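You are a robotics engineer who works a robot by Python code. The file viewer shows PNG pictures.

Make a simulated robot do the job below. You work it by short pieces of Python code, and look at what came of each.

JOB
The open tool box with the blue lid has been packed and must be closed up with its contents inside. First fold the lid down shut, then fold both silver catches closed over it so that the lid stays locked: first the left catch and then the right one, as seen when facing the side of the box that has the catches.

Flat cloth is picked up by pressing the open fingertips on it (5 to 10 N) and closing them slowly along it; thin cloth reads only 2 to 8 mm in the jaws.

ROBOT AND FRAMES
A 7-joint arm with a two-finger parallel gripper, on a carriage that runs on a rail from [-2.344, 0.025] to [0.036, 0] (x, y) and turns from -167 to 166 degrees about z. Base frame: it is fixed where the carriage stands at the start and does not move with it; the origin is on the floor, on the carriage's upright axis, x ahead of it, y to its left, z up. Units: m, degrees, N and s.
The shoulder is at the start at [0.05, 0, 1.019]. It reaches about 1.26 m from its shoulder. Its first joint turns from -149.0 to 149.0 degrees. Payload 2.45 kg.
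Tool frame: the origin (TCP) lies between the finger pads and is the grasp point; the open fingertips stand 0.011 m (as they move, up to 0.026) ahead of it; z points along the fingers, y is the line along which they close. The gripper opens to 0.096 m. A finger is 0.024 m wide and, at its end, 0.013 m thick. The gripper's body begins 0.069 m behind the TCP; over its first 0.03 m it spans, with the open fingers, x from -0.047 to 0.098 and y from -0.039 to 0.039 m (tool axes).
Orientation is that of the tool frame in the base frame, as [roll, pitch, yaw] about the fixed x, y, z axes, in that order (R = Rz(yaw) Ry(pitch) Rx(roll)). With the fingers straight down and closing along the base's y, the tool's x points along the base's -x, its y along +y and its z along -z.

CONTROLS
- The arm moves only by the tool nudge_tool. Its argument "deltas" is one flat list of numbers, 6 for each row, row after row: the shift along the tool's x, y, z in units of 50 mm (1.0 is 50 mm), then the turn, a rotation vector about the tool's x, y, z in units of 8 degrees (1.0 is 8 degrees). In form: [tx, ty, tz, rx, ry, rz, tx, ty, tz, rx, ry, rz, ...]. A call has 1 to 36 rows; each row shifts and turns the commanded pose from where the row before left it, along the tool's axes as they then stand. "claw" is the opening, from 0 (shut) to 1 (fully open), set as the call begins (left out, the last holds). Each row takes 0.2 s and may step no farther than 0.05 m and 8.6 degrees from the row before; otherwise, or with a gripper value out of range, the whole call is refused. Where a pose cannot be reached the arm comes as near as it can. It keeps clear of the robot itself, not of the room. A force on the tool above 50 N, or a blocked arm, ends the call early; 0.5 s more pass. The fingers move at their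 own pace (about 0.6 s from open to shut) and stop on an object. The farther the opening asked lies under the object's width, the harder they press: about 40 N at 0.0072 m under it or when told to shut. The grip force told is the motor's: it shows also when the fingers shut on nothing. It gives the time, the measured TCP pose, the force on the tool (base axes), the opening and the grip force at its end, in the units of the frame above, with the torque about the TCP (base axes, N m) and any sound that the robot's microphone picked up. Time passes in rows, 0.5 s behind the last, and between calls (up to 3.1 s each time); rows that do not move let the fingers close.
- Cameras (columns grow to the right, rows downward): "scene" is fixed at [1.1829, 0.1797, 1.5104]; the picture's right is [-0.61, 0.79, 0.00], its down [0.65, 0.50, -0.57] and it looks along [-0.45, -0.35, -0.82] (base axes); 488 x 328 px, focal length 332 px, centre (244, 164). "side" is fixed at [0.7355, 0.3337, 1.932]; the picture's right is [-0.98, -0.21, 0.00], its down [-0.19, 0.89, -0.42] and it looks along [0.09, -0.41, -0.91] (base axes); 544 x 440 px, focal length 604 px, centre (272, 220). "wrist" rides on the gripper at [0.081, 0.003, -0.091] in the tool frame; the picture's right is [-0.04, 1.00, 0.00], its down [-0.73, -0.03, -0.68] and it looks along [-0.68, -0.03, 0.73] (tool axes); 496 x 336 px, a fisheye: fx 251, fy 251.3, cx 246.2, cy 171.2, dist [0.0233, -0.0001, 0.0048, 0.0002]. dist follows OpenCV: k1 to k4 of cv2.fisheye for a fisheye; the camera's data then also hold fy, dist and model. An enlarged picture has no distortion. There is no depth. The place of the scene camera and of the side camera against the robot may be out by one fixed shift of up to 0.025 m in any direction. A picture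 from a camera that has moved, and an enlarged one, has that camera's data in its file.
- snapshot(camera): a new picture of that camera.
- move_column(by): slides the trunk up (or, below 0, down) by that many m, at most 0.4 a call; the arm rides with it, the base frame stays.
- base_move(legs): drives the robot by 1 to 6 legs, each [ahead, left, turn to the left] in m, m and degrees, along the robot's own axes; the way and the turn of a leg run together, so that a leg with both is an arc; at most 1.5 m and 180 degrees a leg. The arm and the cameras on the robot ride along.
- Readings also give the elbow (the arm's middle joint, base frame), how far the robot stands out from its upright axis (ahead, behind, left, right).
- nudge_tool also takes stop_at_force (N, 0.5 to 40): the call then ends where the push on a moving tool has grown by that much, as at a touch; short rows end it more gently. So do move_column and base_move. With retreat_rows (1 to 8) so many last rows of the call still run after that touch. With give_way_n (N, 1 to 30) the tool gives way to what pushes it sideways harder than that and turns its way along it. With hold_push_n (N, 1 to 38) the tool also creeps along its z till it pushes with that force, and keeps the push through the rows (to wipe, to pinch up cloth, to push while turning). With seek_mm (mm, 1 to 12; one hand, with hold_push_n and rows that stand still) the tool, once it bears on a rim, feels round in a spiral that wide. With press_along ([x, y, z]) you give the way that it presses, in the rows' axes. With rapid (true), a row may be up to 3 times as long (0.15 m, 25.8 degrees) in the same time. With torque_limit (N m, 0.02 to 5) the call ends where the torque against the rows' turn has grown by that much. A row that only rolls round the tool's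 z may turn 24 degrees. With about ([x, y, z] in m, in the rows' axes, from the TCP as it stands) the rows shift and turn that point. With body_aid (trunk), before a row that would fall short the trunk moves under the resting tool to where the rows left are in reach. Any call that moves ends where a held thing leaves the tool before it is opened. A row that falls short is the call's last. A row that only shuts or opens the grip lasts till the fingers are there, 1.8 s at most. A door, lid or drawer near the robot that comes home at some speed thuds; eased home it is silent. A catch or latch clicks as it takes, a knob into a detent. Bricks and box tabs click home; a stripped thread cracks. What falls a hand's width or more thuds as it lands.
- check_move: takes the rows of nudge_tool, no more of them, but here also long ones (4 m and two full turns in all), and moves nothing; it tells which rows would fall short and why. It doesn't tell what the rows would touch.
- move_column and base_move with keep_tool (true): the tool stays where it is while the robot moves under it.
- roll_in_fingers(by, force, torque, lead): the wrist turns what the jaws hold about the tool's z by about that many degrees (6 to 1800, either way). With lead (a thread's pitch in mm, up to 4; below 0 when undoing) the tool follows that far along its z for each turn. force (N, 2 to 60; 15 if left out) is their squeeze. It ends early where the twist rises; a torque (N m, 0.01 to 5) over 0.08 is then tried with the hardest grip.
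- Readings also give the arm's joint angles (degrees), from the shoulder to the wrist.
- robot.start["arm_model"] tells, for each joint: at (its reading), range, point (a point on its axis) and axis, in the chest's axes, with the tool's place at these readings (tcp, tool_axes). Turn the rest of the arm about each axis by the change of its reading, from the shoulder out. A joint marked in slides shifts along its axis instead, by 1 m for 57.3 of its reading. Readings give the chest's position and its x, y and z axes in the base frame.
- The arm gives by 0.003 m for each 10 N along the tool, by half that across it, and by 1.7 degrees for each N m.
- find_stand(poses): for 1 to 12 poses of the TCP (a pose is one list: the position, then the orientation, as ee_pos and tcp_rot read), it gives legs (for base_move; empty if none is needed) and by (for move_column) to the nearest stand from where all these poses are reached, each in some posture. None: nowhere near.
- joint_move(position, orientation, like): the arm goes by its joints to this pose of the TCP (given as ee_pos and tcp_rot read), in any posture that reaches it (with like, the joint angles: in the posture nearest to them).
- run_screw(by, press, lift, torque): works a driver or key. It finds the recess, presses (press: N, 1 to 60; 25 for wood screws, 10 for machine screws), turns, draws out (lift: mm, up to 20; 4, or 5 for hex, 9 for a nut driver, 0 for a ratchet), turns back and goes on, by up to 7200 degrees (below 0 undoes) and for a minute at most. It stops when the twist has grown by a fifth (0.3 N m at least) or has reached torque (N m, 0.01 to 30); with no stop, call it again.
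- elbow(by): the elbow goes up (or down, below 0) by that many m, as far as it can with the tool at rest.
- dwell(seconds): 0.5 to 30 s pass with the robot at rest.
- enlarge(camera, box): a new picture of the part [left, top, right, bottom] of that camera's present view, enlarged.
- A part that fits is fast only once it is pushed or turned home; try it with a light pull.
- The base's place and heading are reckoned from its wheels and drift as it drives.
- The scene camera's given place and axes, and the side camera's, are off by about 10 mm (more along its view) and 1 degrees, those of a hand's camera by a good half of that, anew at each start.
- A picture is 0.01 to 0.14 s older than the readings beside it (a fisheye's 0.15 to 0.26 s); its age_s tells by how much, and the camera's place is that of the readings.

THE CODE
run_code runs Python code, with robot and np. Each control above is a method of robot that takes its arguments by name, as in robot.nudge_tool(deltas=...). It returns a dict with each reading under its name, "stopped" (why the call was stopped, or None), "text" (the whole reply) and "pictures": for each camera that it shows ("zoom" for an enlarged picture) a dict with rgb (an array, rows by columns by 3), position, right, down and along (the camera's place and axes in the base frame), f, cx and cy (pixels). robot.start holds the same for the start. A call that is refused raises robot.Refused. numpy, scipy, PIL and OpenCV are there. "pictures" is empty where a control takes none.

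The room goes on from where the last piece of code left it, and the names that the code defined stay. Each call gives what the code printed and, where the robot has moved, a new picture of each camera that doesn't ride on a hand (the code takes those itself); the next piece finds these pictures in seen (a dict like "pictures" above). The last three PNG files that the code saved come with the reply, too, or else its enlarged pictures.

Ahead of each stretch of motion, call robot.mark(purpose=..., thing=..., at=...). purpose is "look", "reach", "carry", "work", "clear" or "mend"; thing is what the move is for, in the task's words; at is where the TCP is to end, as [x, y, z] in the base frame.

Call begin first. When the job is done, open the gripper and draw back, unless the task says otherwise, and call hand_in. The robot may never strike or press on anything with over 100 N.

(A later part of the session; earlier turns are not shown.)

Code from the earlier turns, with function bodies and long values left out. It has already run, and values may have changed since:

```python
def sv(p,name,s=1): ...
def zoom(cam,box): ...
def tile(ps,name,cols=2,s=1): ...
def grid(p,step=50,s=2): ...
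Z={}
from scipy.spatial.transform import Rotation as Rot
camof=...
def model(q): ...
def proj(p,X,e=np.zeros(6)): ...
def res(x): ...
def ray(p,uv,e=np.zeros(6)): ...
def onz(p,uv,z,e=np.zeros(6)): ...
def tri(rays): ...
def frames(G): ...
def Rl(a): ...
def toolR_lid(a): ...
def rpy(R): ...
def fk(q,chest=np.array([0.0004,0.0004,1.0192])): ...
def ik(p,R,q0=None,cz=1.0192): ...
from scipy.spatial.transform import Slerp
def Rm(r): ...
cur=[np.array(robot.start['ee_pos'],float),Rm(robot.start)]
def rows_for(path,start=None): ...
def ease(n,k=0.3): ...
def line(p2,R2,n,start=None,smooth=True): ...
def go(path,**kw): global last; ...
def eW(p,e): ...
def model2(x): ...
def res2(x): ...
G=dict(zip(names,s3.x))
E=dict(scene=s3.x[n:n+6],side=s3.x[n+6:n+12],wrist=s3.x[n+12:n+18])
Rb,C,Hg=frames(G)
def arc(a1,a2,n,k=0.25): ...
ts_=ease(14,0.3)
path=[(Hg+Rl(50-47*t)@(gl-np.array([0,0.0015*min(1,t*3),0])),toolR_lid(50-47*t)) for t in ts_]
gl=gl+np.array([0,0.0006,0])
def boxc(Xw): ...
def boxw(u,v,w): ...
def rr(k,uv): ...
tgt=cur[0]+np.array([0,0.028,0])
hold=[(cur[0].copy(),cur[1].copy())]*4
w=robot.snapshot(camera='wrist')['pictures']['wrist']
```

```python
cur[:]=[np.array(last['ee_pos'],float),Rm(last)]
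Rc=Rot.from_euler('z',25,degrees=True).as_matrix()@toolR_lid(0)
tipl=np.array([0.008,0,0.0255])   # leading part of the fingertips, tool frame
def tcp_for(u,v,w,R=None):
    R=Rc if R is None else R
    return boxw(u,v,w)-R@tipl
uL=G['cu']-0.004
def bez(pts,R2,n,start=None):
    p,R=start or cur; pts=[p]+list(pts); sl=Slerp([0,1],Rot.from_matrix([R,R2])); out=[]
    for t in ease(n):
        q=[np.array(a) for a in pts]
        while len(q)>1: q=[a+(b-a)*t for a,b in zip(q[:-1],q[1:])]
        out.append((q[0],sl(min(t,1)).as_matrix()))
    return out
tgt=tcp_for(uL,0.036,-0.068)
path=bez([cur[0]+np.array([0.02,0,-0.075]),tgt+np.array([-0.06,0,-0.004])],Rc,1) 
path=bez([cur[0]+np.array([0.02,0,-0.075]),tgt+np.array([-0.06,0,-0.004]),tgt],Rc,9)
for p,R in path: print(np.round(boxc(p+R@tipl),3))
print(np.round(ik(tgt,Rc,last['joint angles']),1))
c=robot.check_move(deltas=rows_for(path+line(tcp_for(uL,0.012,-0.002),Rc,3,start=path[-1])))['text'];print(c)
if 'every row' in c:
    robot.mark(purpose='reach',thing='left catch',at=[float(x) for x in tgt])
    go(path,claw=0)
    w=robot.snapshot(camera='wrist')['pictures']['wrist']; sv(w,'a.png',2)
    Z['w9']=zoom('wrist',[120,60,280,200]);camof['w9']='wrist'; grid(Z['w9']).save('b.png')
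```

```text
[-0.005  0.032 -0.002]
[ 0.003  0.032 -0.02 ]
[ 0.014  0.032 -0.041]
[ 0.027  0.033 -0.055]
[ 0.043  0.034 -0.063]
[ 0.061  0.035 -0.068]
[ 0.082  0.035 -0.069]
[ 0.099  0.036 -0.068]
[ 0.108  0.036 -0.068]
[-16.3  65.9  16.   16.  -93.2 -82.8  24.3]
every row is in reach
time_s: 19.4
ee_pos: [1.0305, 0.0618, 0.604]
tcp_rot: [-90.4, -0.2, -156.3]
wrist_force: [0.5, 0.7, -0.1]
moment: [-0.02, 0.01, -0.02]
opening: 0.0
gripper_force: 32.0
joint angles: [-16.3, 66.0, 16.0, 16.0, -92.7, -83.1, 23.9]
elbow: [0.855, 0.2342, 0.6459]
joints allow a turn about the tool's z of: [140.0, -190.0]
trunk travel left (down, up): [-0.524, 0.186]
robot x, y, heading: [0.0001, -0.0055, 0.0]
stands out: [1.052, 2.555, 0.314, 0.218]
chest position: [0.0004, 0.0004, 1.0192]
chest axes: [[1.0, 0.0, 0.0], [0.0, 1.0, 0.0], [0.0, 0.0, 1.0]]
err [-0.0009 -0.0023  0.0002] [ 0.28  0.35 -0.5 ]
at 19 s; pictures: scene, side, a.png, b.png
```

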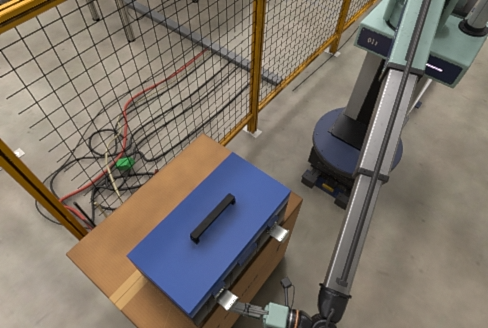

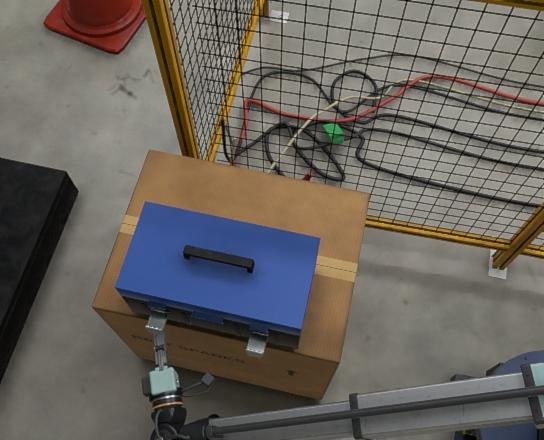

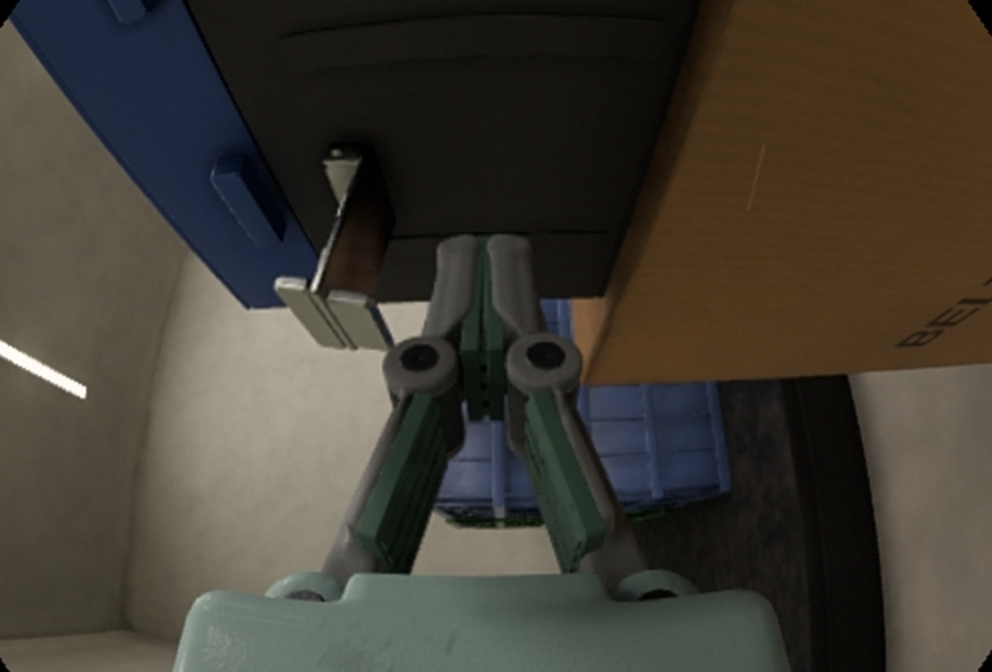

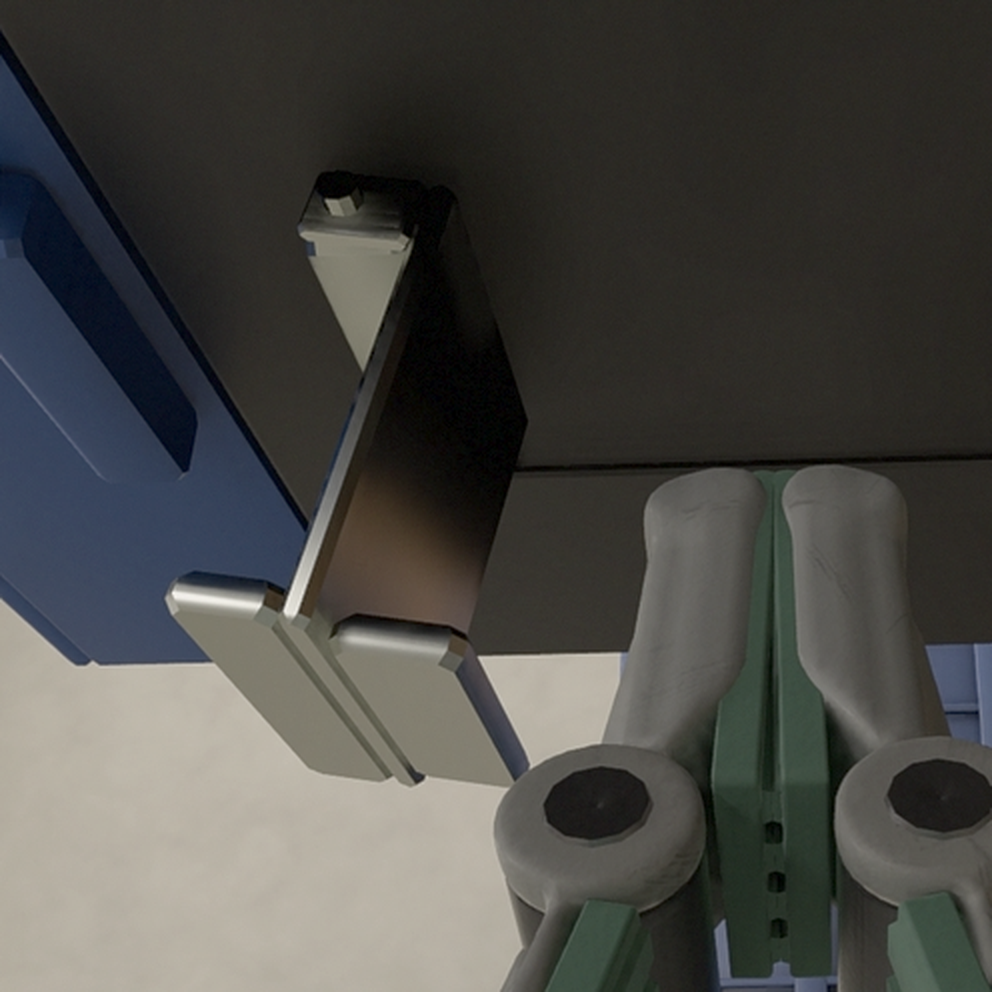

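```python
def onu(k,uv,u):
    o,d=rr(k,np.array(uv)/2); ob=boxc(o); db=Rb.T@d; return ob+db*(u-ob[0])/db[0]
for nm,uv,u in [('pin',(336,184),0.0915),('plate root out',(452,190),0.094),('plate end',(295,620),0.094),('plate end far',(417,783),0.130),('root far',(527,422),0.130),('hook tip',(168,595),0.094),('hook in',(185,573),0.094),('lip end',(462,650),0.0975),('lip root',(345,620),0.0975),('keeper top',(10,255),0.093),('keeper far',(187,475),0.131),('keeper far up',(103,478),0.131),('corner lid',(95,663),0.199)]:
    print(nm,np.round(onu('w9',uv,u),4))
print(boxc(np.array(last['ee_pos'])+Rm(last)@tipl), boxc(Z['w9']['position']))
```

```text
pin [ 0.0915  0.0072 -0.026 ]
plate root out [ 0.094   0.0058 -0.0366]
plate end [ 0.094   0.0545 -0.0272]
plate end far [ 0.13    0.0548 -0.0275]
root far [ 0.13    0.0066 -0.0367]
hook tip [ 0.094   0.0517 -0.0157]
hook in [ 0.094   0.0495 -0.0168]
lip end [ 0.0975  0.0559 -0.0408]
lip root [ 0.0975  0.0526 -0.0301]
keeper top [0.093  0.0134 0.0058]
keeper far [0.131  0.0123 0.0053]
keeper far up [0.131  0.0124 0.0157]
corner lid [0.199  0.0016 0.0529]
[ 0.10672138  0.03361745 -0.06790898] [-0.00828487  0.11058855 -0.06945888]
at 19 s; pictures: none, as the robot has not moved
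```

```python
lift=[(0.037,-0.063),(0.038,-0.052),(0.039,-0.040),(0.039,-0.028),(0.038,-0.018),(0.035,-0.011),(0.031,-0.007),(0.027,-0.005),(0.024,-0.004),(0.021,-0.0035),(0.0185,-0.003),(0.0165,-0.003)]
path=[(tcp_for(uL,v,w_),Rc) for v,w_ in lift]
robot.mark(purpose='work',thing='left catch',at=[float(x) for x in path[-1][0]])
go(path,stop_at_force=12)
print(boxc(np.array(last['ee_pos'])+Rm(last)@tipl))
w=robot.snapshot(camera='wrist')['pictures']['wrist']; sv(w,'a.png',2)
Z['w10']=zoom('wrist',[180,60,310,180]);camof['w10']='wrist'; grid(Z['w10']).save('b.png')
```

```text
time_s: 23.2
ee_pos: [1.031, 0.0451, 0.6689]
tcp_rot: [-90.4, -0.3, -156.2]
wrist_force: [0.8, 3.5, 0.4]
moment: [-0.01, 0.0, 0.06]
opening: 0.0
gripper_force: 33.6
joint angles: [-15.2, 69.4, 15.2, 15.2, -92.7, -81.8, 20.6]
elbow: [0.8543, 0.2218, 0.7043]
joints allow a turn about the tool's z of: [150.0, -190.0]
trunk travel left (down, up): [-0.524, 0.186]
robot x, y, heading: [0.0001, -0.0055, 0.0]
stands out: [1.052, 2.555, 0.297, 0.218]
chest position: [0.0004, 0.0006, 1.0192]
chest axes: [[1.0, 0.0003, 0.0], [-0.0003, 1.0, -0.0002], [0.0, 0.0002, 1.0]]
heard: click
err [-0.0002  0.0005  0.0001] [ 0.24  0.44 -0.4 ]
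[ 0.10749987  0.01693171 -0.00299501]
at 23 s; pictures: scene, side, a.png, b.png
```

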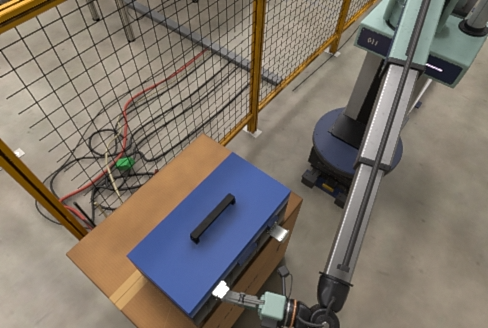

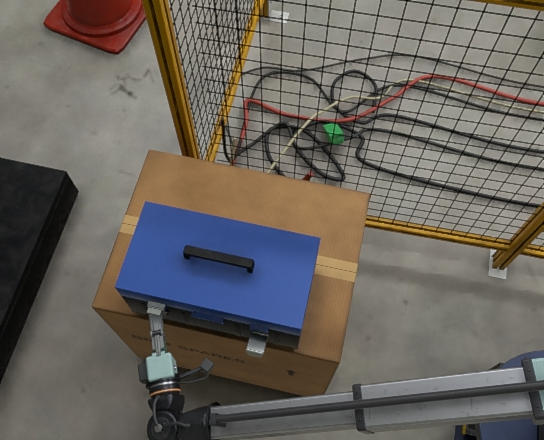

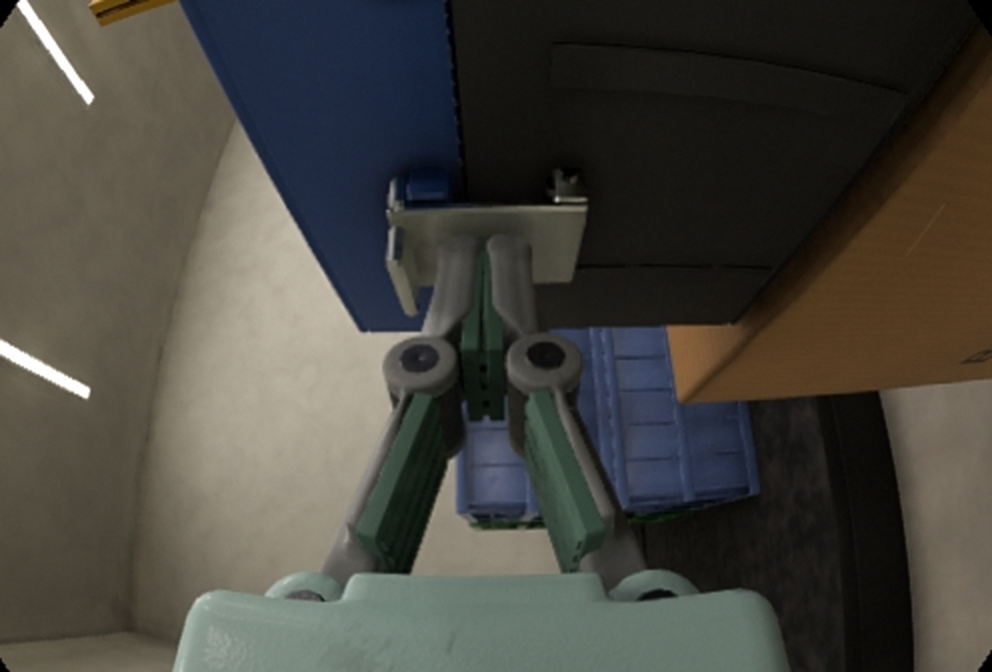

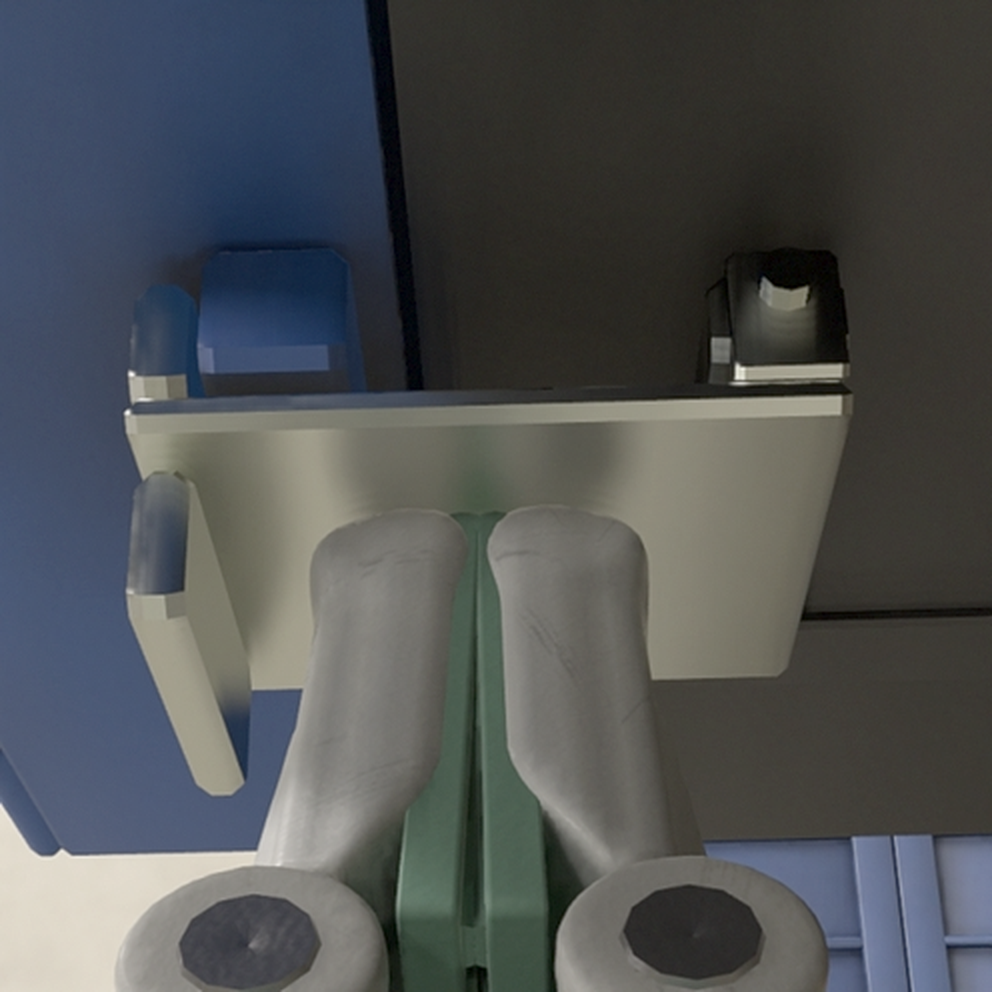

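```python
uR=-G['cu']-0.004
tgt=tcp_for(uR,0.036,-0.068)
off=tcp_for(uL-0.004,0.040,-0.008)
p1=line(off,Rc,2)
p2=bez([tcp_for(0.06,0.046,-0.060),tcp_for(-0.03,0.040,-0.074),tgt],Rc,10,start=p1[-1])
for p,R in p1+p2: print(np.round(boxc(p+R@tipl),3))
c=robot.check_move(deltas=rows_for(p1+p2+[(tcp_for(uR,v,w_),Rc) for v,w_ in lift]))['text'];print(c)
if 'every row' in c:
    robot.mark(purpose='reach',thing='right catch',at=[float(x) for x in tgt])
    go(p1+p2)
    w=robot.snapshot(camera='wrist')['pictures']['wrist']; sv(w,'a.png',2)
    Z['w11']=zoom('wrist',[120,60,280,200]);camof['w11']='wrist'; grid(Z['w11']).save('b.png')
```

```text
[ 0.106  0.028 -0.005]
[ 0.104  0.04  -0.008]
[ 0.098  0.041 -0.014]
[ 0.086  0.042 -0.025]
[ 0.064  0.042 -0.04 ]
[ 0.038  0.042 -0.051]
[ 0.01   0.042 -0.06 ]
[-0.021  0.041 -0.065]
[-0.052  0.039 -0.069]
[-0.084  0.038 -0.069]
[-0.106  0.036 -0.069]
[-0.116  0.036 -0.068]
every row is in reach
time_s: 26.1
ee_pos: [0.8078, 0.0652, 0.6055]
tcp_rot: [-90.3, -0.1, -156.1]
wrist_force: [0.1, -0.2, 0.2]
moment: [0.02, 0.02, 0.0]
opening: 0.0
gripper_force: 31.8
joint angles: [-21.5, 60.1, 10.6, 10.6, -90.9, -87.8, 29.6]
elbow: [0.6398, 0.2322, 0.6549]
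joints allow a turn about the tool's z of: [140.0, -200.0]
trunk travel left (down, up): [-0.524, 0.186]
robot x, y, heading: [0.0001, -0.0055, 0.0]
stands out: [0.829, 2.555, 0.318, 0.219]
chest position: [0.0004, 0.0004, 1.0192]
chest axes: [[1.0, 0.0, 0.0], [0.0, 1.0, 0.0], [0.0, 0.0, 1.0]]
err [ 0.0001 -0.0021  0.0017] [ 0.23  0.21 -0.3 ]
at 26 s; pictures: scene, side, a.png, b.png
```

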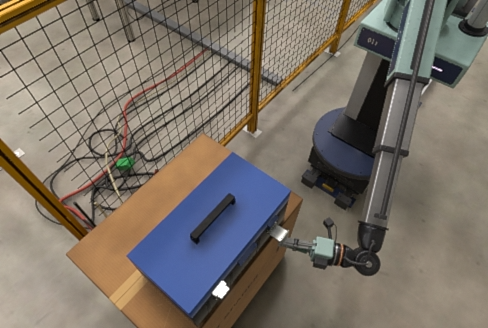

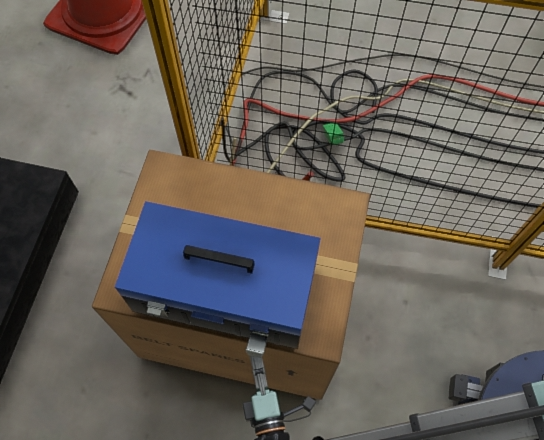

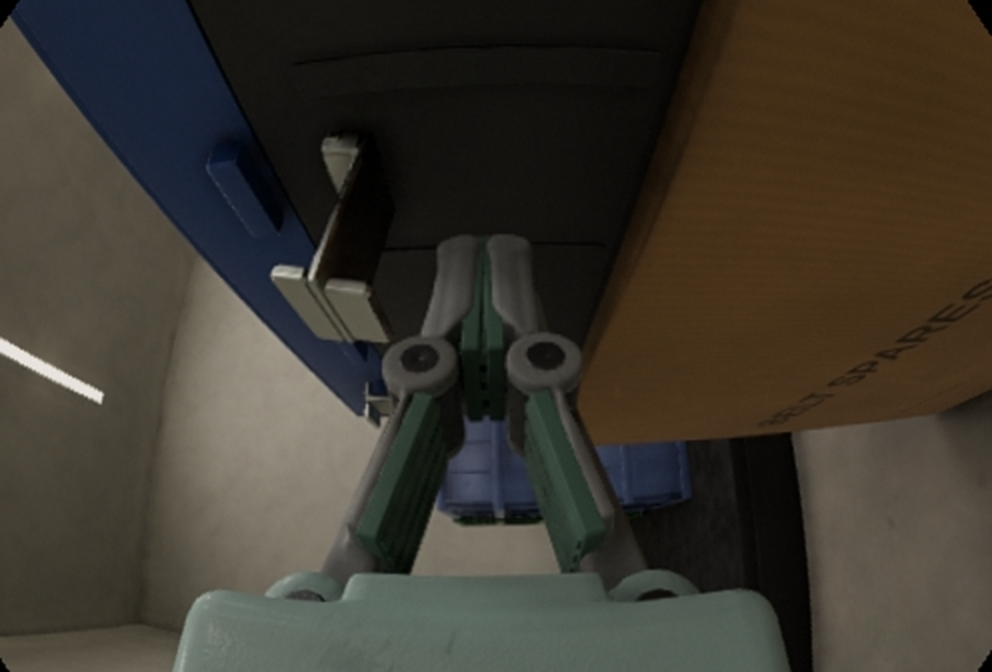

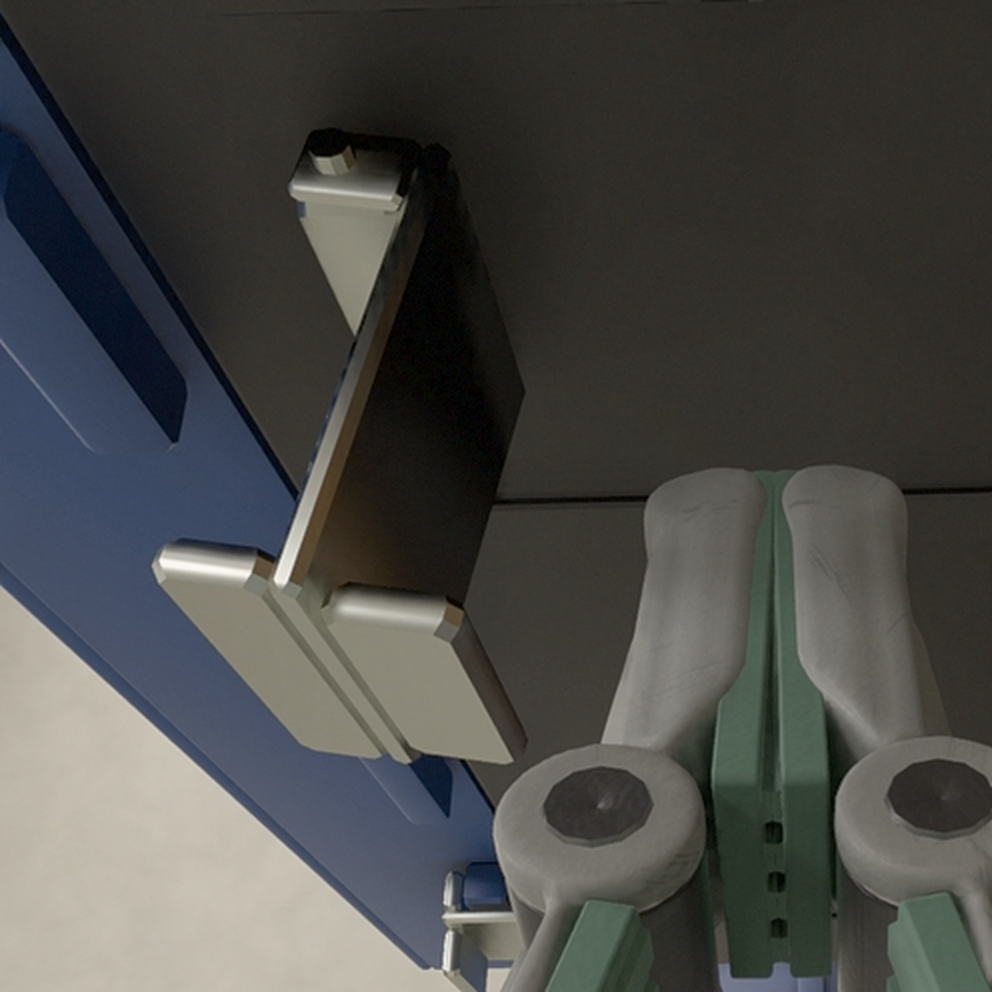

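```python
for du in (-0.006,-0.004,-0.002,0,0.002):
    u0=-2*G['cu']+du
    print(du,[np.round(onu('w11',uv,u+u0)[1:],4).tolist() for uv,u in [((327,141),0.0915),((283,590),0.094),((410,762),0.130),((449,150),0.094),((524,392),0.130),((155,565),0.094),((459,618),0.0975),((178,445),0.131)]])
print('left now',np.round(onu('w11',(446,917),0.094),4),'left pressed',np.round(onu('w10',(127,420),0.094),4),np.round(onu('w10',(852,403),0.094),4),np.round(onu('w10',(785,268),0.0915),4))
```

```text
-0.006 [[0.0085, -0.0267], [0.0546, -0.028], [0.0544, -0.0279], [0.0074, -0.0373], [0.0069, -0.0368], [0.052, -0.0171], [0.0556, -0.0414], [0.0125, 0.0041]]
-0.004 [[0.0063, -0.0258], [0.0534, -0.0271], [0.0535, -0.0272], [0.0052, -0.0365], [0.0053, -0.0362], [0.0507, -0.016], [0.0545, -0.0408], [0.011, 0.0052]]
-0.002 [[0.0041, -0.0248], [0.0522, -0.0262], [0.0526, -0.0266], [0.003, -0.0358], [0.0037, -0.0357], [0.0495, -0.0148], [0.0533, -0.0402], [0.0095, 0.0064]]
0 [[0.0019, -0.0238], [0.051, -0.0252], [0.0518, -0.0259], [0.0008, -0.0351], [0.0022, -0.0352], [0.0482, -0.0137], [0.0522, -0.0396], [0.008, 0.0075]]
0.002 [[-0.0004, -0.0229], [0.0499, -0.0243], [0.0509, -0.0252], [-0.0014, -0.0344], [0.0006, -0.0347], [0.047, -0.0126], [0.0511, -0.039], [0.0065, 0.0087]]
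left now [0.094  0.0128 0.0229] left pressed [0.094  0.015  0.0209] [ 0.094   0.0153 -0.0301] [ 0.0915  0.0053 -0.0259]
at 26 s; pictures: none, as the robot has not moved
```

```python
lift2=lift[:-2]+[(0.019,-0.003),(0.017,-0.003)]
path=[(tcp_for(uR-0.003*min(1,(i+1)/3),v,w_),Rc) for i,(v,w_) in enumerate(lift2)]
robot.mark(purpose='work',thing='right catch',at=[float(x) for x in path[-1][0]])
go(path,stop_at_force=12)
print(boxc(np.array(last['ee_pos'])+Rm(last)@tipl))
w=robot.snapshot(camera='wrist')['pictures']['wrist']; sv(w,'a.png',2)
Z['w12']=zoom('wrist',[180,60,310,180]);camof['w12']='wrist'; grid(Z['w12']).save('b.png')
```

```text
time_s: 30.0
ee_pos: [0.8045, 0.05, 0.6683]
tcp_rot: [-90.3, -0.1, -156.1]
wrist_force: [0.9, 1.1, 0.7]
moment: [0.0, -0.02, -0.01]
opening: 0.0
gripper_force: 34.2
joint angles: [-20.3, 63.8, 9.5, 9.5, -91.4, -86.7, 25.9]
elbow: [0.6327, 0.2142, 0.7148]
joints allow a turn about the tool's z of: [140.0, -190.0]
trunk travel left (down, up): [-0.524, 0.186]
robot x, y, heading: [0.0001, -0.0055, 0.0]
stands out: [0.825, 2.555, 0.3, 0.219]
chest position: [0.0004, 0.0005, 1.0192]
chest axes: [[1.0, 0.0, 0.0], [0.0, 1.0, -0.0001], [0.0, 0.0001, 1.0]]
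heard: click
err [ 0.      0.0017 -0.0005] [ 0.23  0.21 -0.3 ]
[-0.11899946  0.01868401 -0.00357844]
at 30 s; pictures: scene, side, a.png, b.png
```

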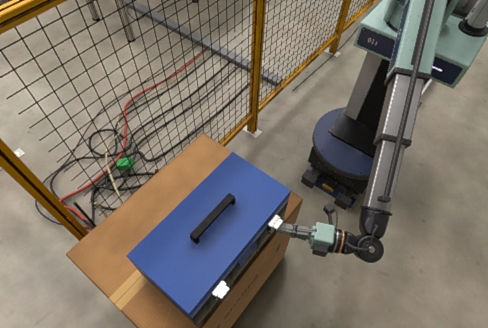

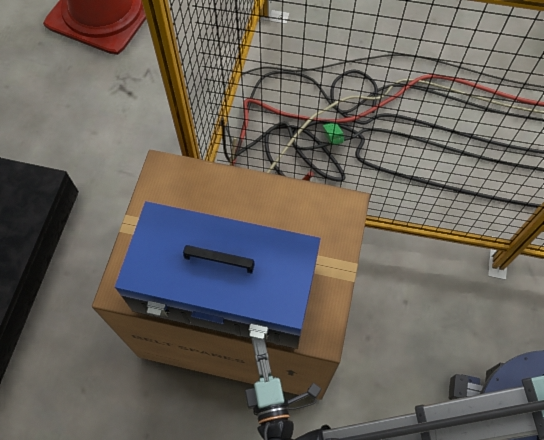

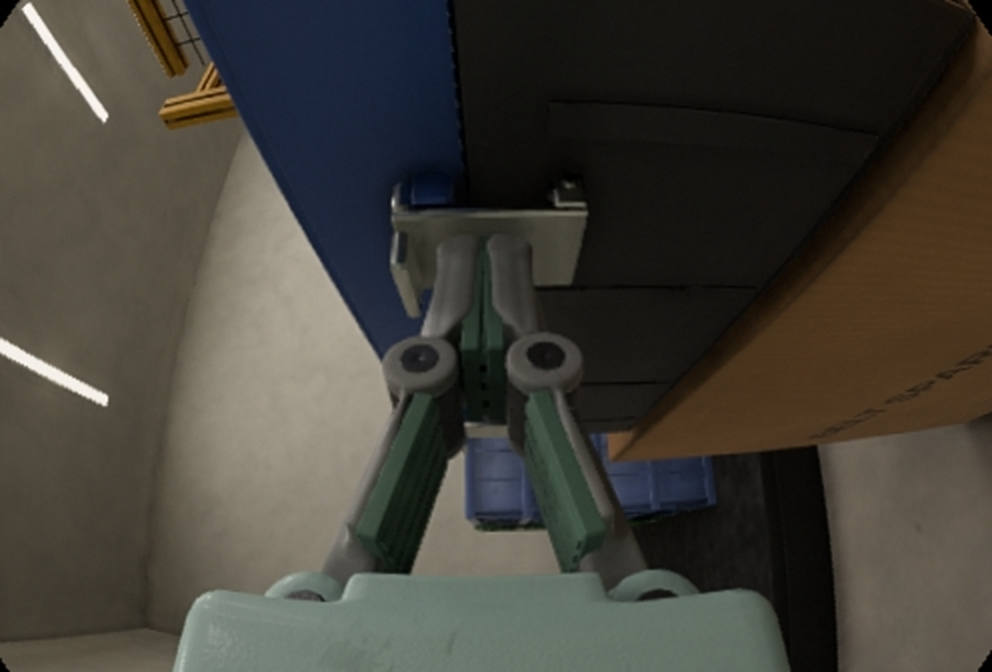

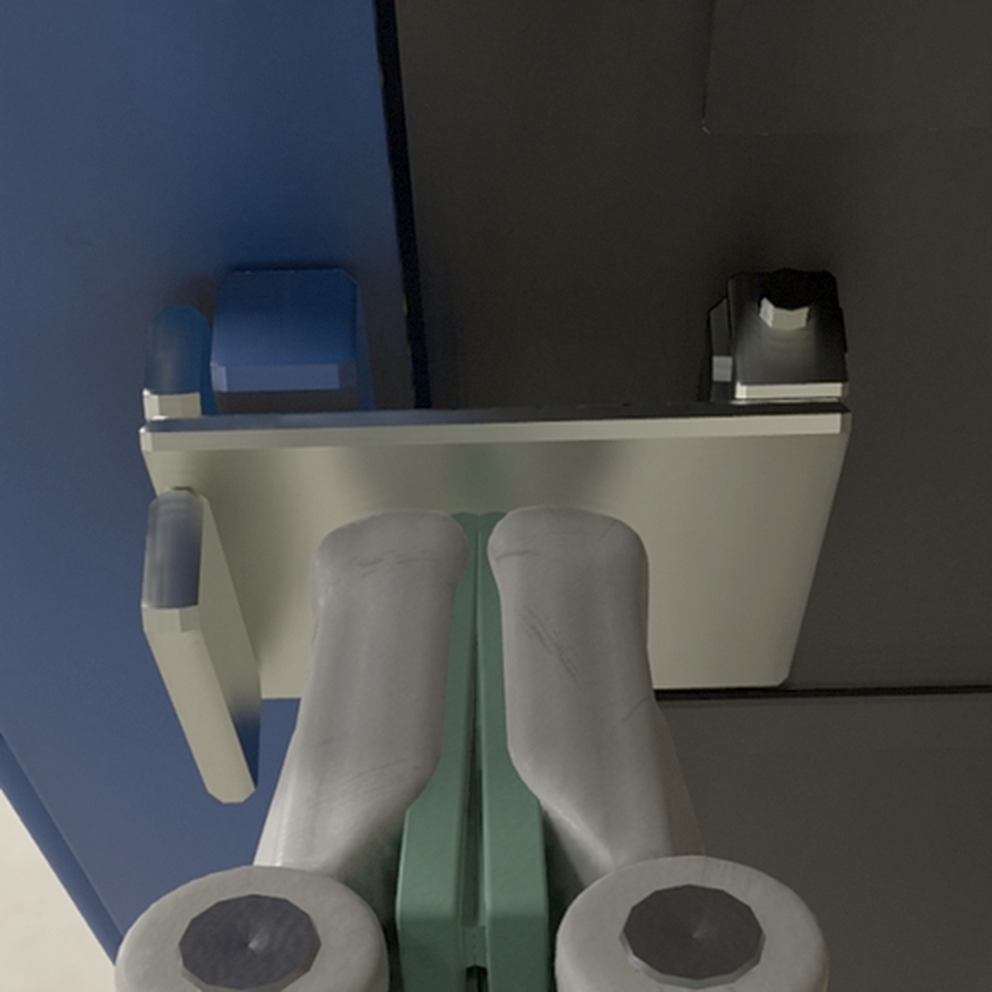

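```python
b1=cur[0]-Rc[:,2]*0.035; b2=b1-Rc[:,2]*0.08+np.array([0,0,0.04])
print(robot.check_move(deltas=rows_for([(b1,Rc),(b2,Rc)]))['text'])
robot.mark(purpose='clear',thing='right catch',at=[float(x) for x in b2])
go(line(b1,Rc,2)); go(line(b2,Rc,4),claw=1)
tile([zoom('wrist',[215,45,345,185]),zoom('wrist',[235,230,325,310]),zoom('side',[115,275,195,340]),zoom('side',[220,295,300,360])],'a.png')
sv(robot.snapshot(camera='wrist')['pictures']['wrist'],'b.png',2)
```

```text
every row is in reach
time_s: 31.0
ee_pos: [0.7906, 0.0785, 0.669]
tcp_rot: [-90.3, -0.1, -156.1]
wrist_force: [0.0, 0.3, 0.4]
moment: [-0.04, -0.02, 0.03]
opening: 0.0
gripper_force: 32.6
joint angles: [-23.0, 63.8, 9.5, 9.5, -90.1, -89.1, 26.0]
elbow: [0.6202, 0.2402, 0.7154]
joints allow a turn about the tool's z of: [140.0, -190.0]
trunk travel left (down, up): [-0.524, 0.186]
robot x, y, heading: [0.0001, -0.0055, 0.0]
stands out: [0.812, 2.555, 0.331, 0.219]
chest position: [0.0004, 0.0004, 1.0192]
chest axes: [[1.0, 0.0, 0.0], [0.0, 1.0, 0.0], [0.0, 0.0, 1.0]]
err [ 0.0005 -0.0017  0.0002] [ 0.23  0.21 -0.3 ]
time_s: 32.3
ee_pos: [0.7599, 0.1528, 0.7095]
tcp_rot: [-90.5, -0.2, -156.0]
wrist_force: [-1.1, -0.4, -0.2]
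moment: [-0.01, 0.03, 0.0]
opening: 0.0958
gripper_force: 0.0
joint angles: [-29.4, 66.7, 9.1, 9.1, -87.4, -94.9, 23.2]
elbow: [0.5931, 0.3035, 0.7505]
joints allow a turn about the tool's z of: [150.0, -190.0]
trunk travel left (down, up): [-0.524, 0.186]
robot x, y, heading: [0.0001, -0.0055, 0.0]
stands out: [0.775, 2.555, 0.404, 0.219]
chest position: [0.0004, 0.0004, 1.0192]
chest axes: [[1.0, 0.0, 0.0], [0.0, 1.0, 0.0], [0.0, 0.0, 1.0]]
err [ 0.0026 -0.0004  0.0007] [ 0.37  0.39 -0.2 ]
at 32 s; pictures: scene, side, a.png, b.png
```

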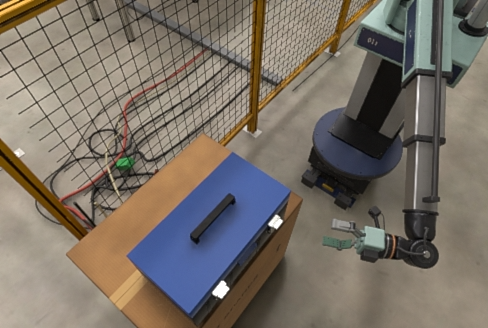

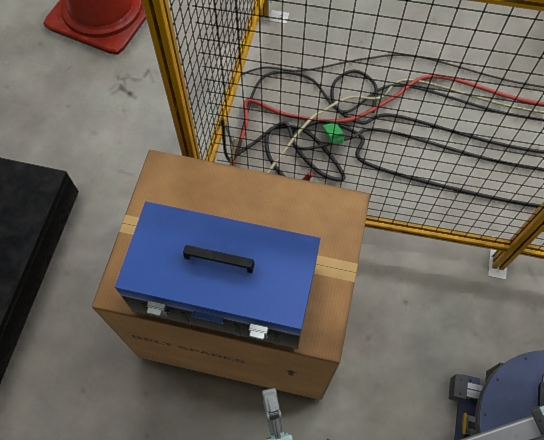

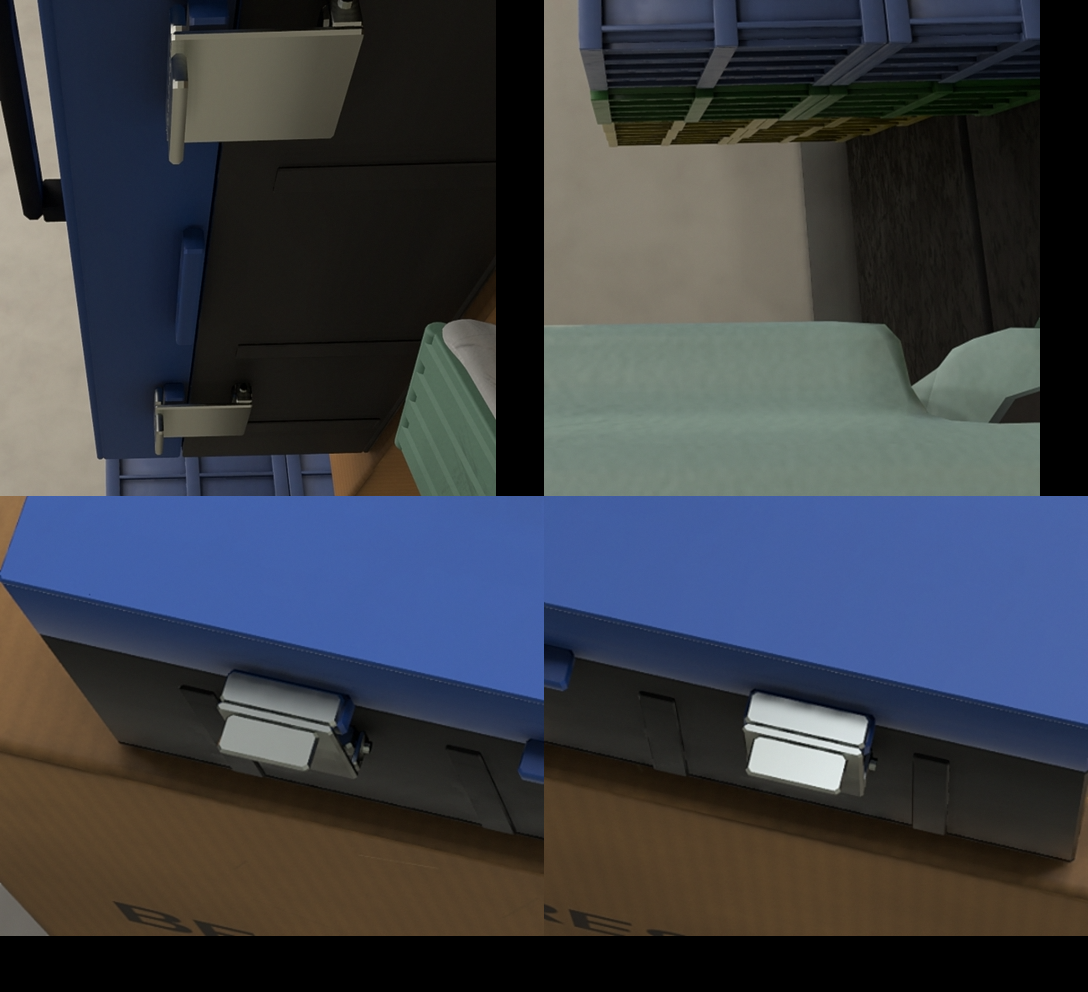

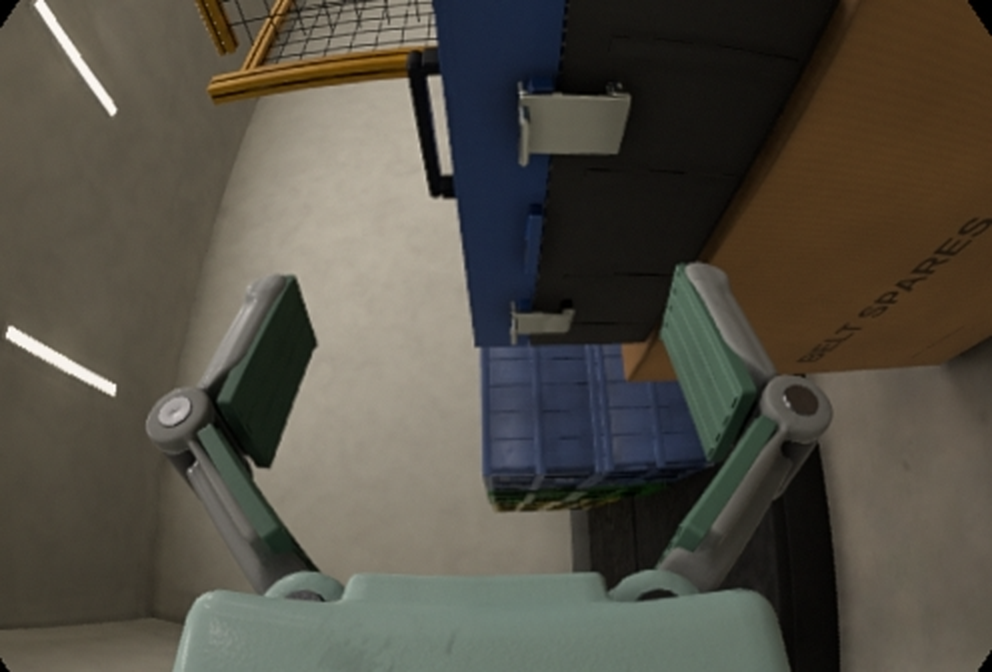

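Request:
hand_in()

```text
Handed in.
```

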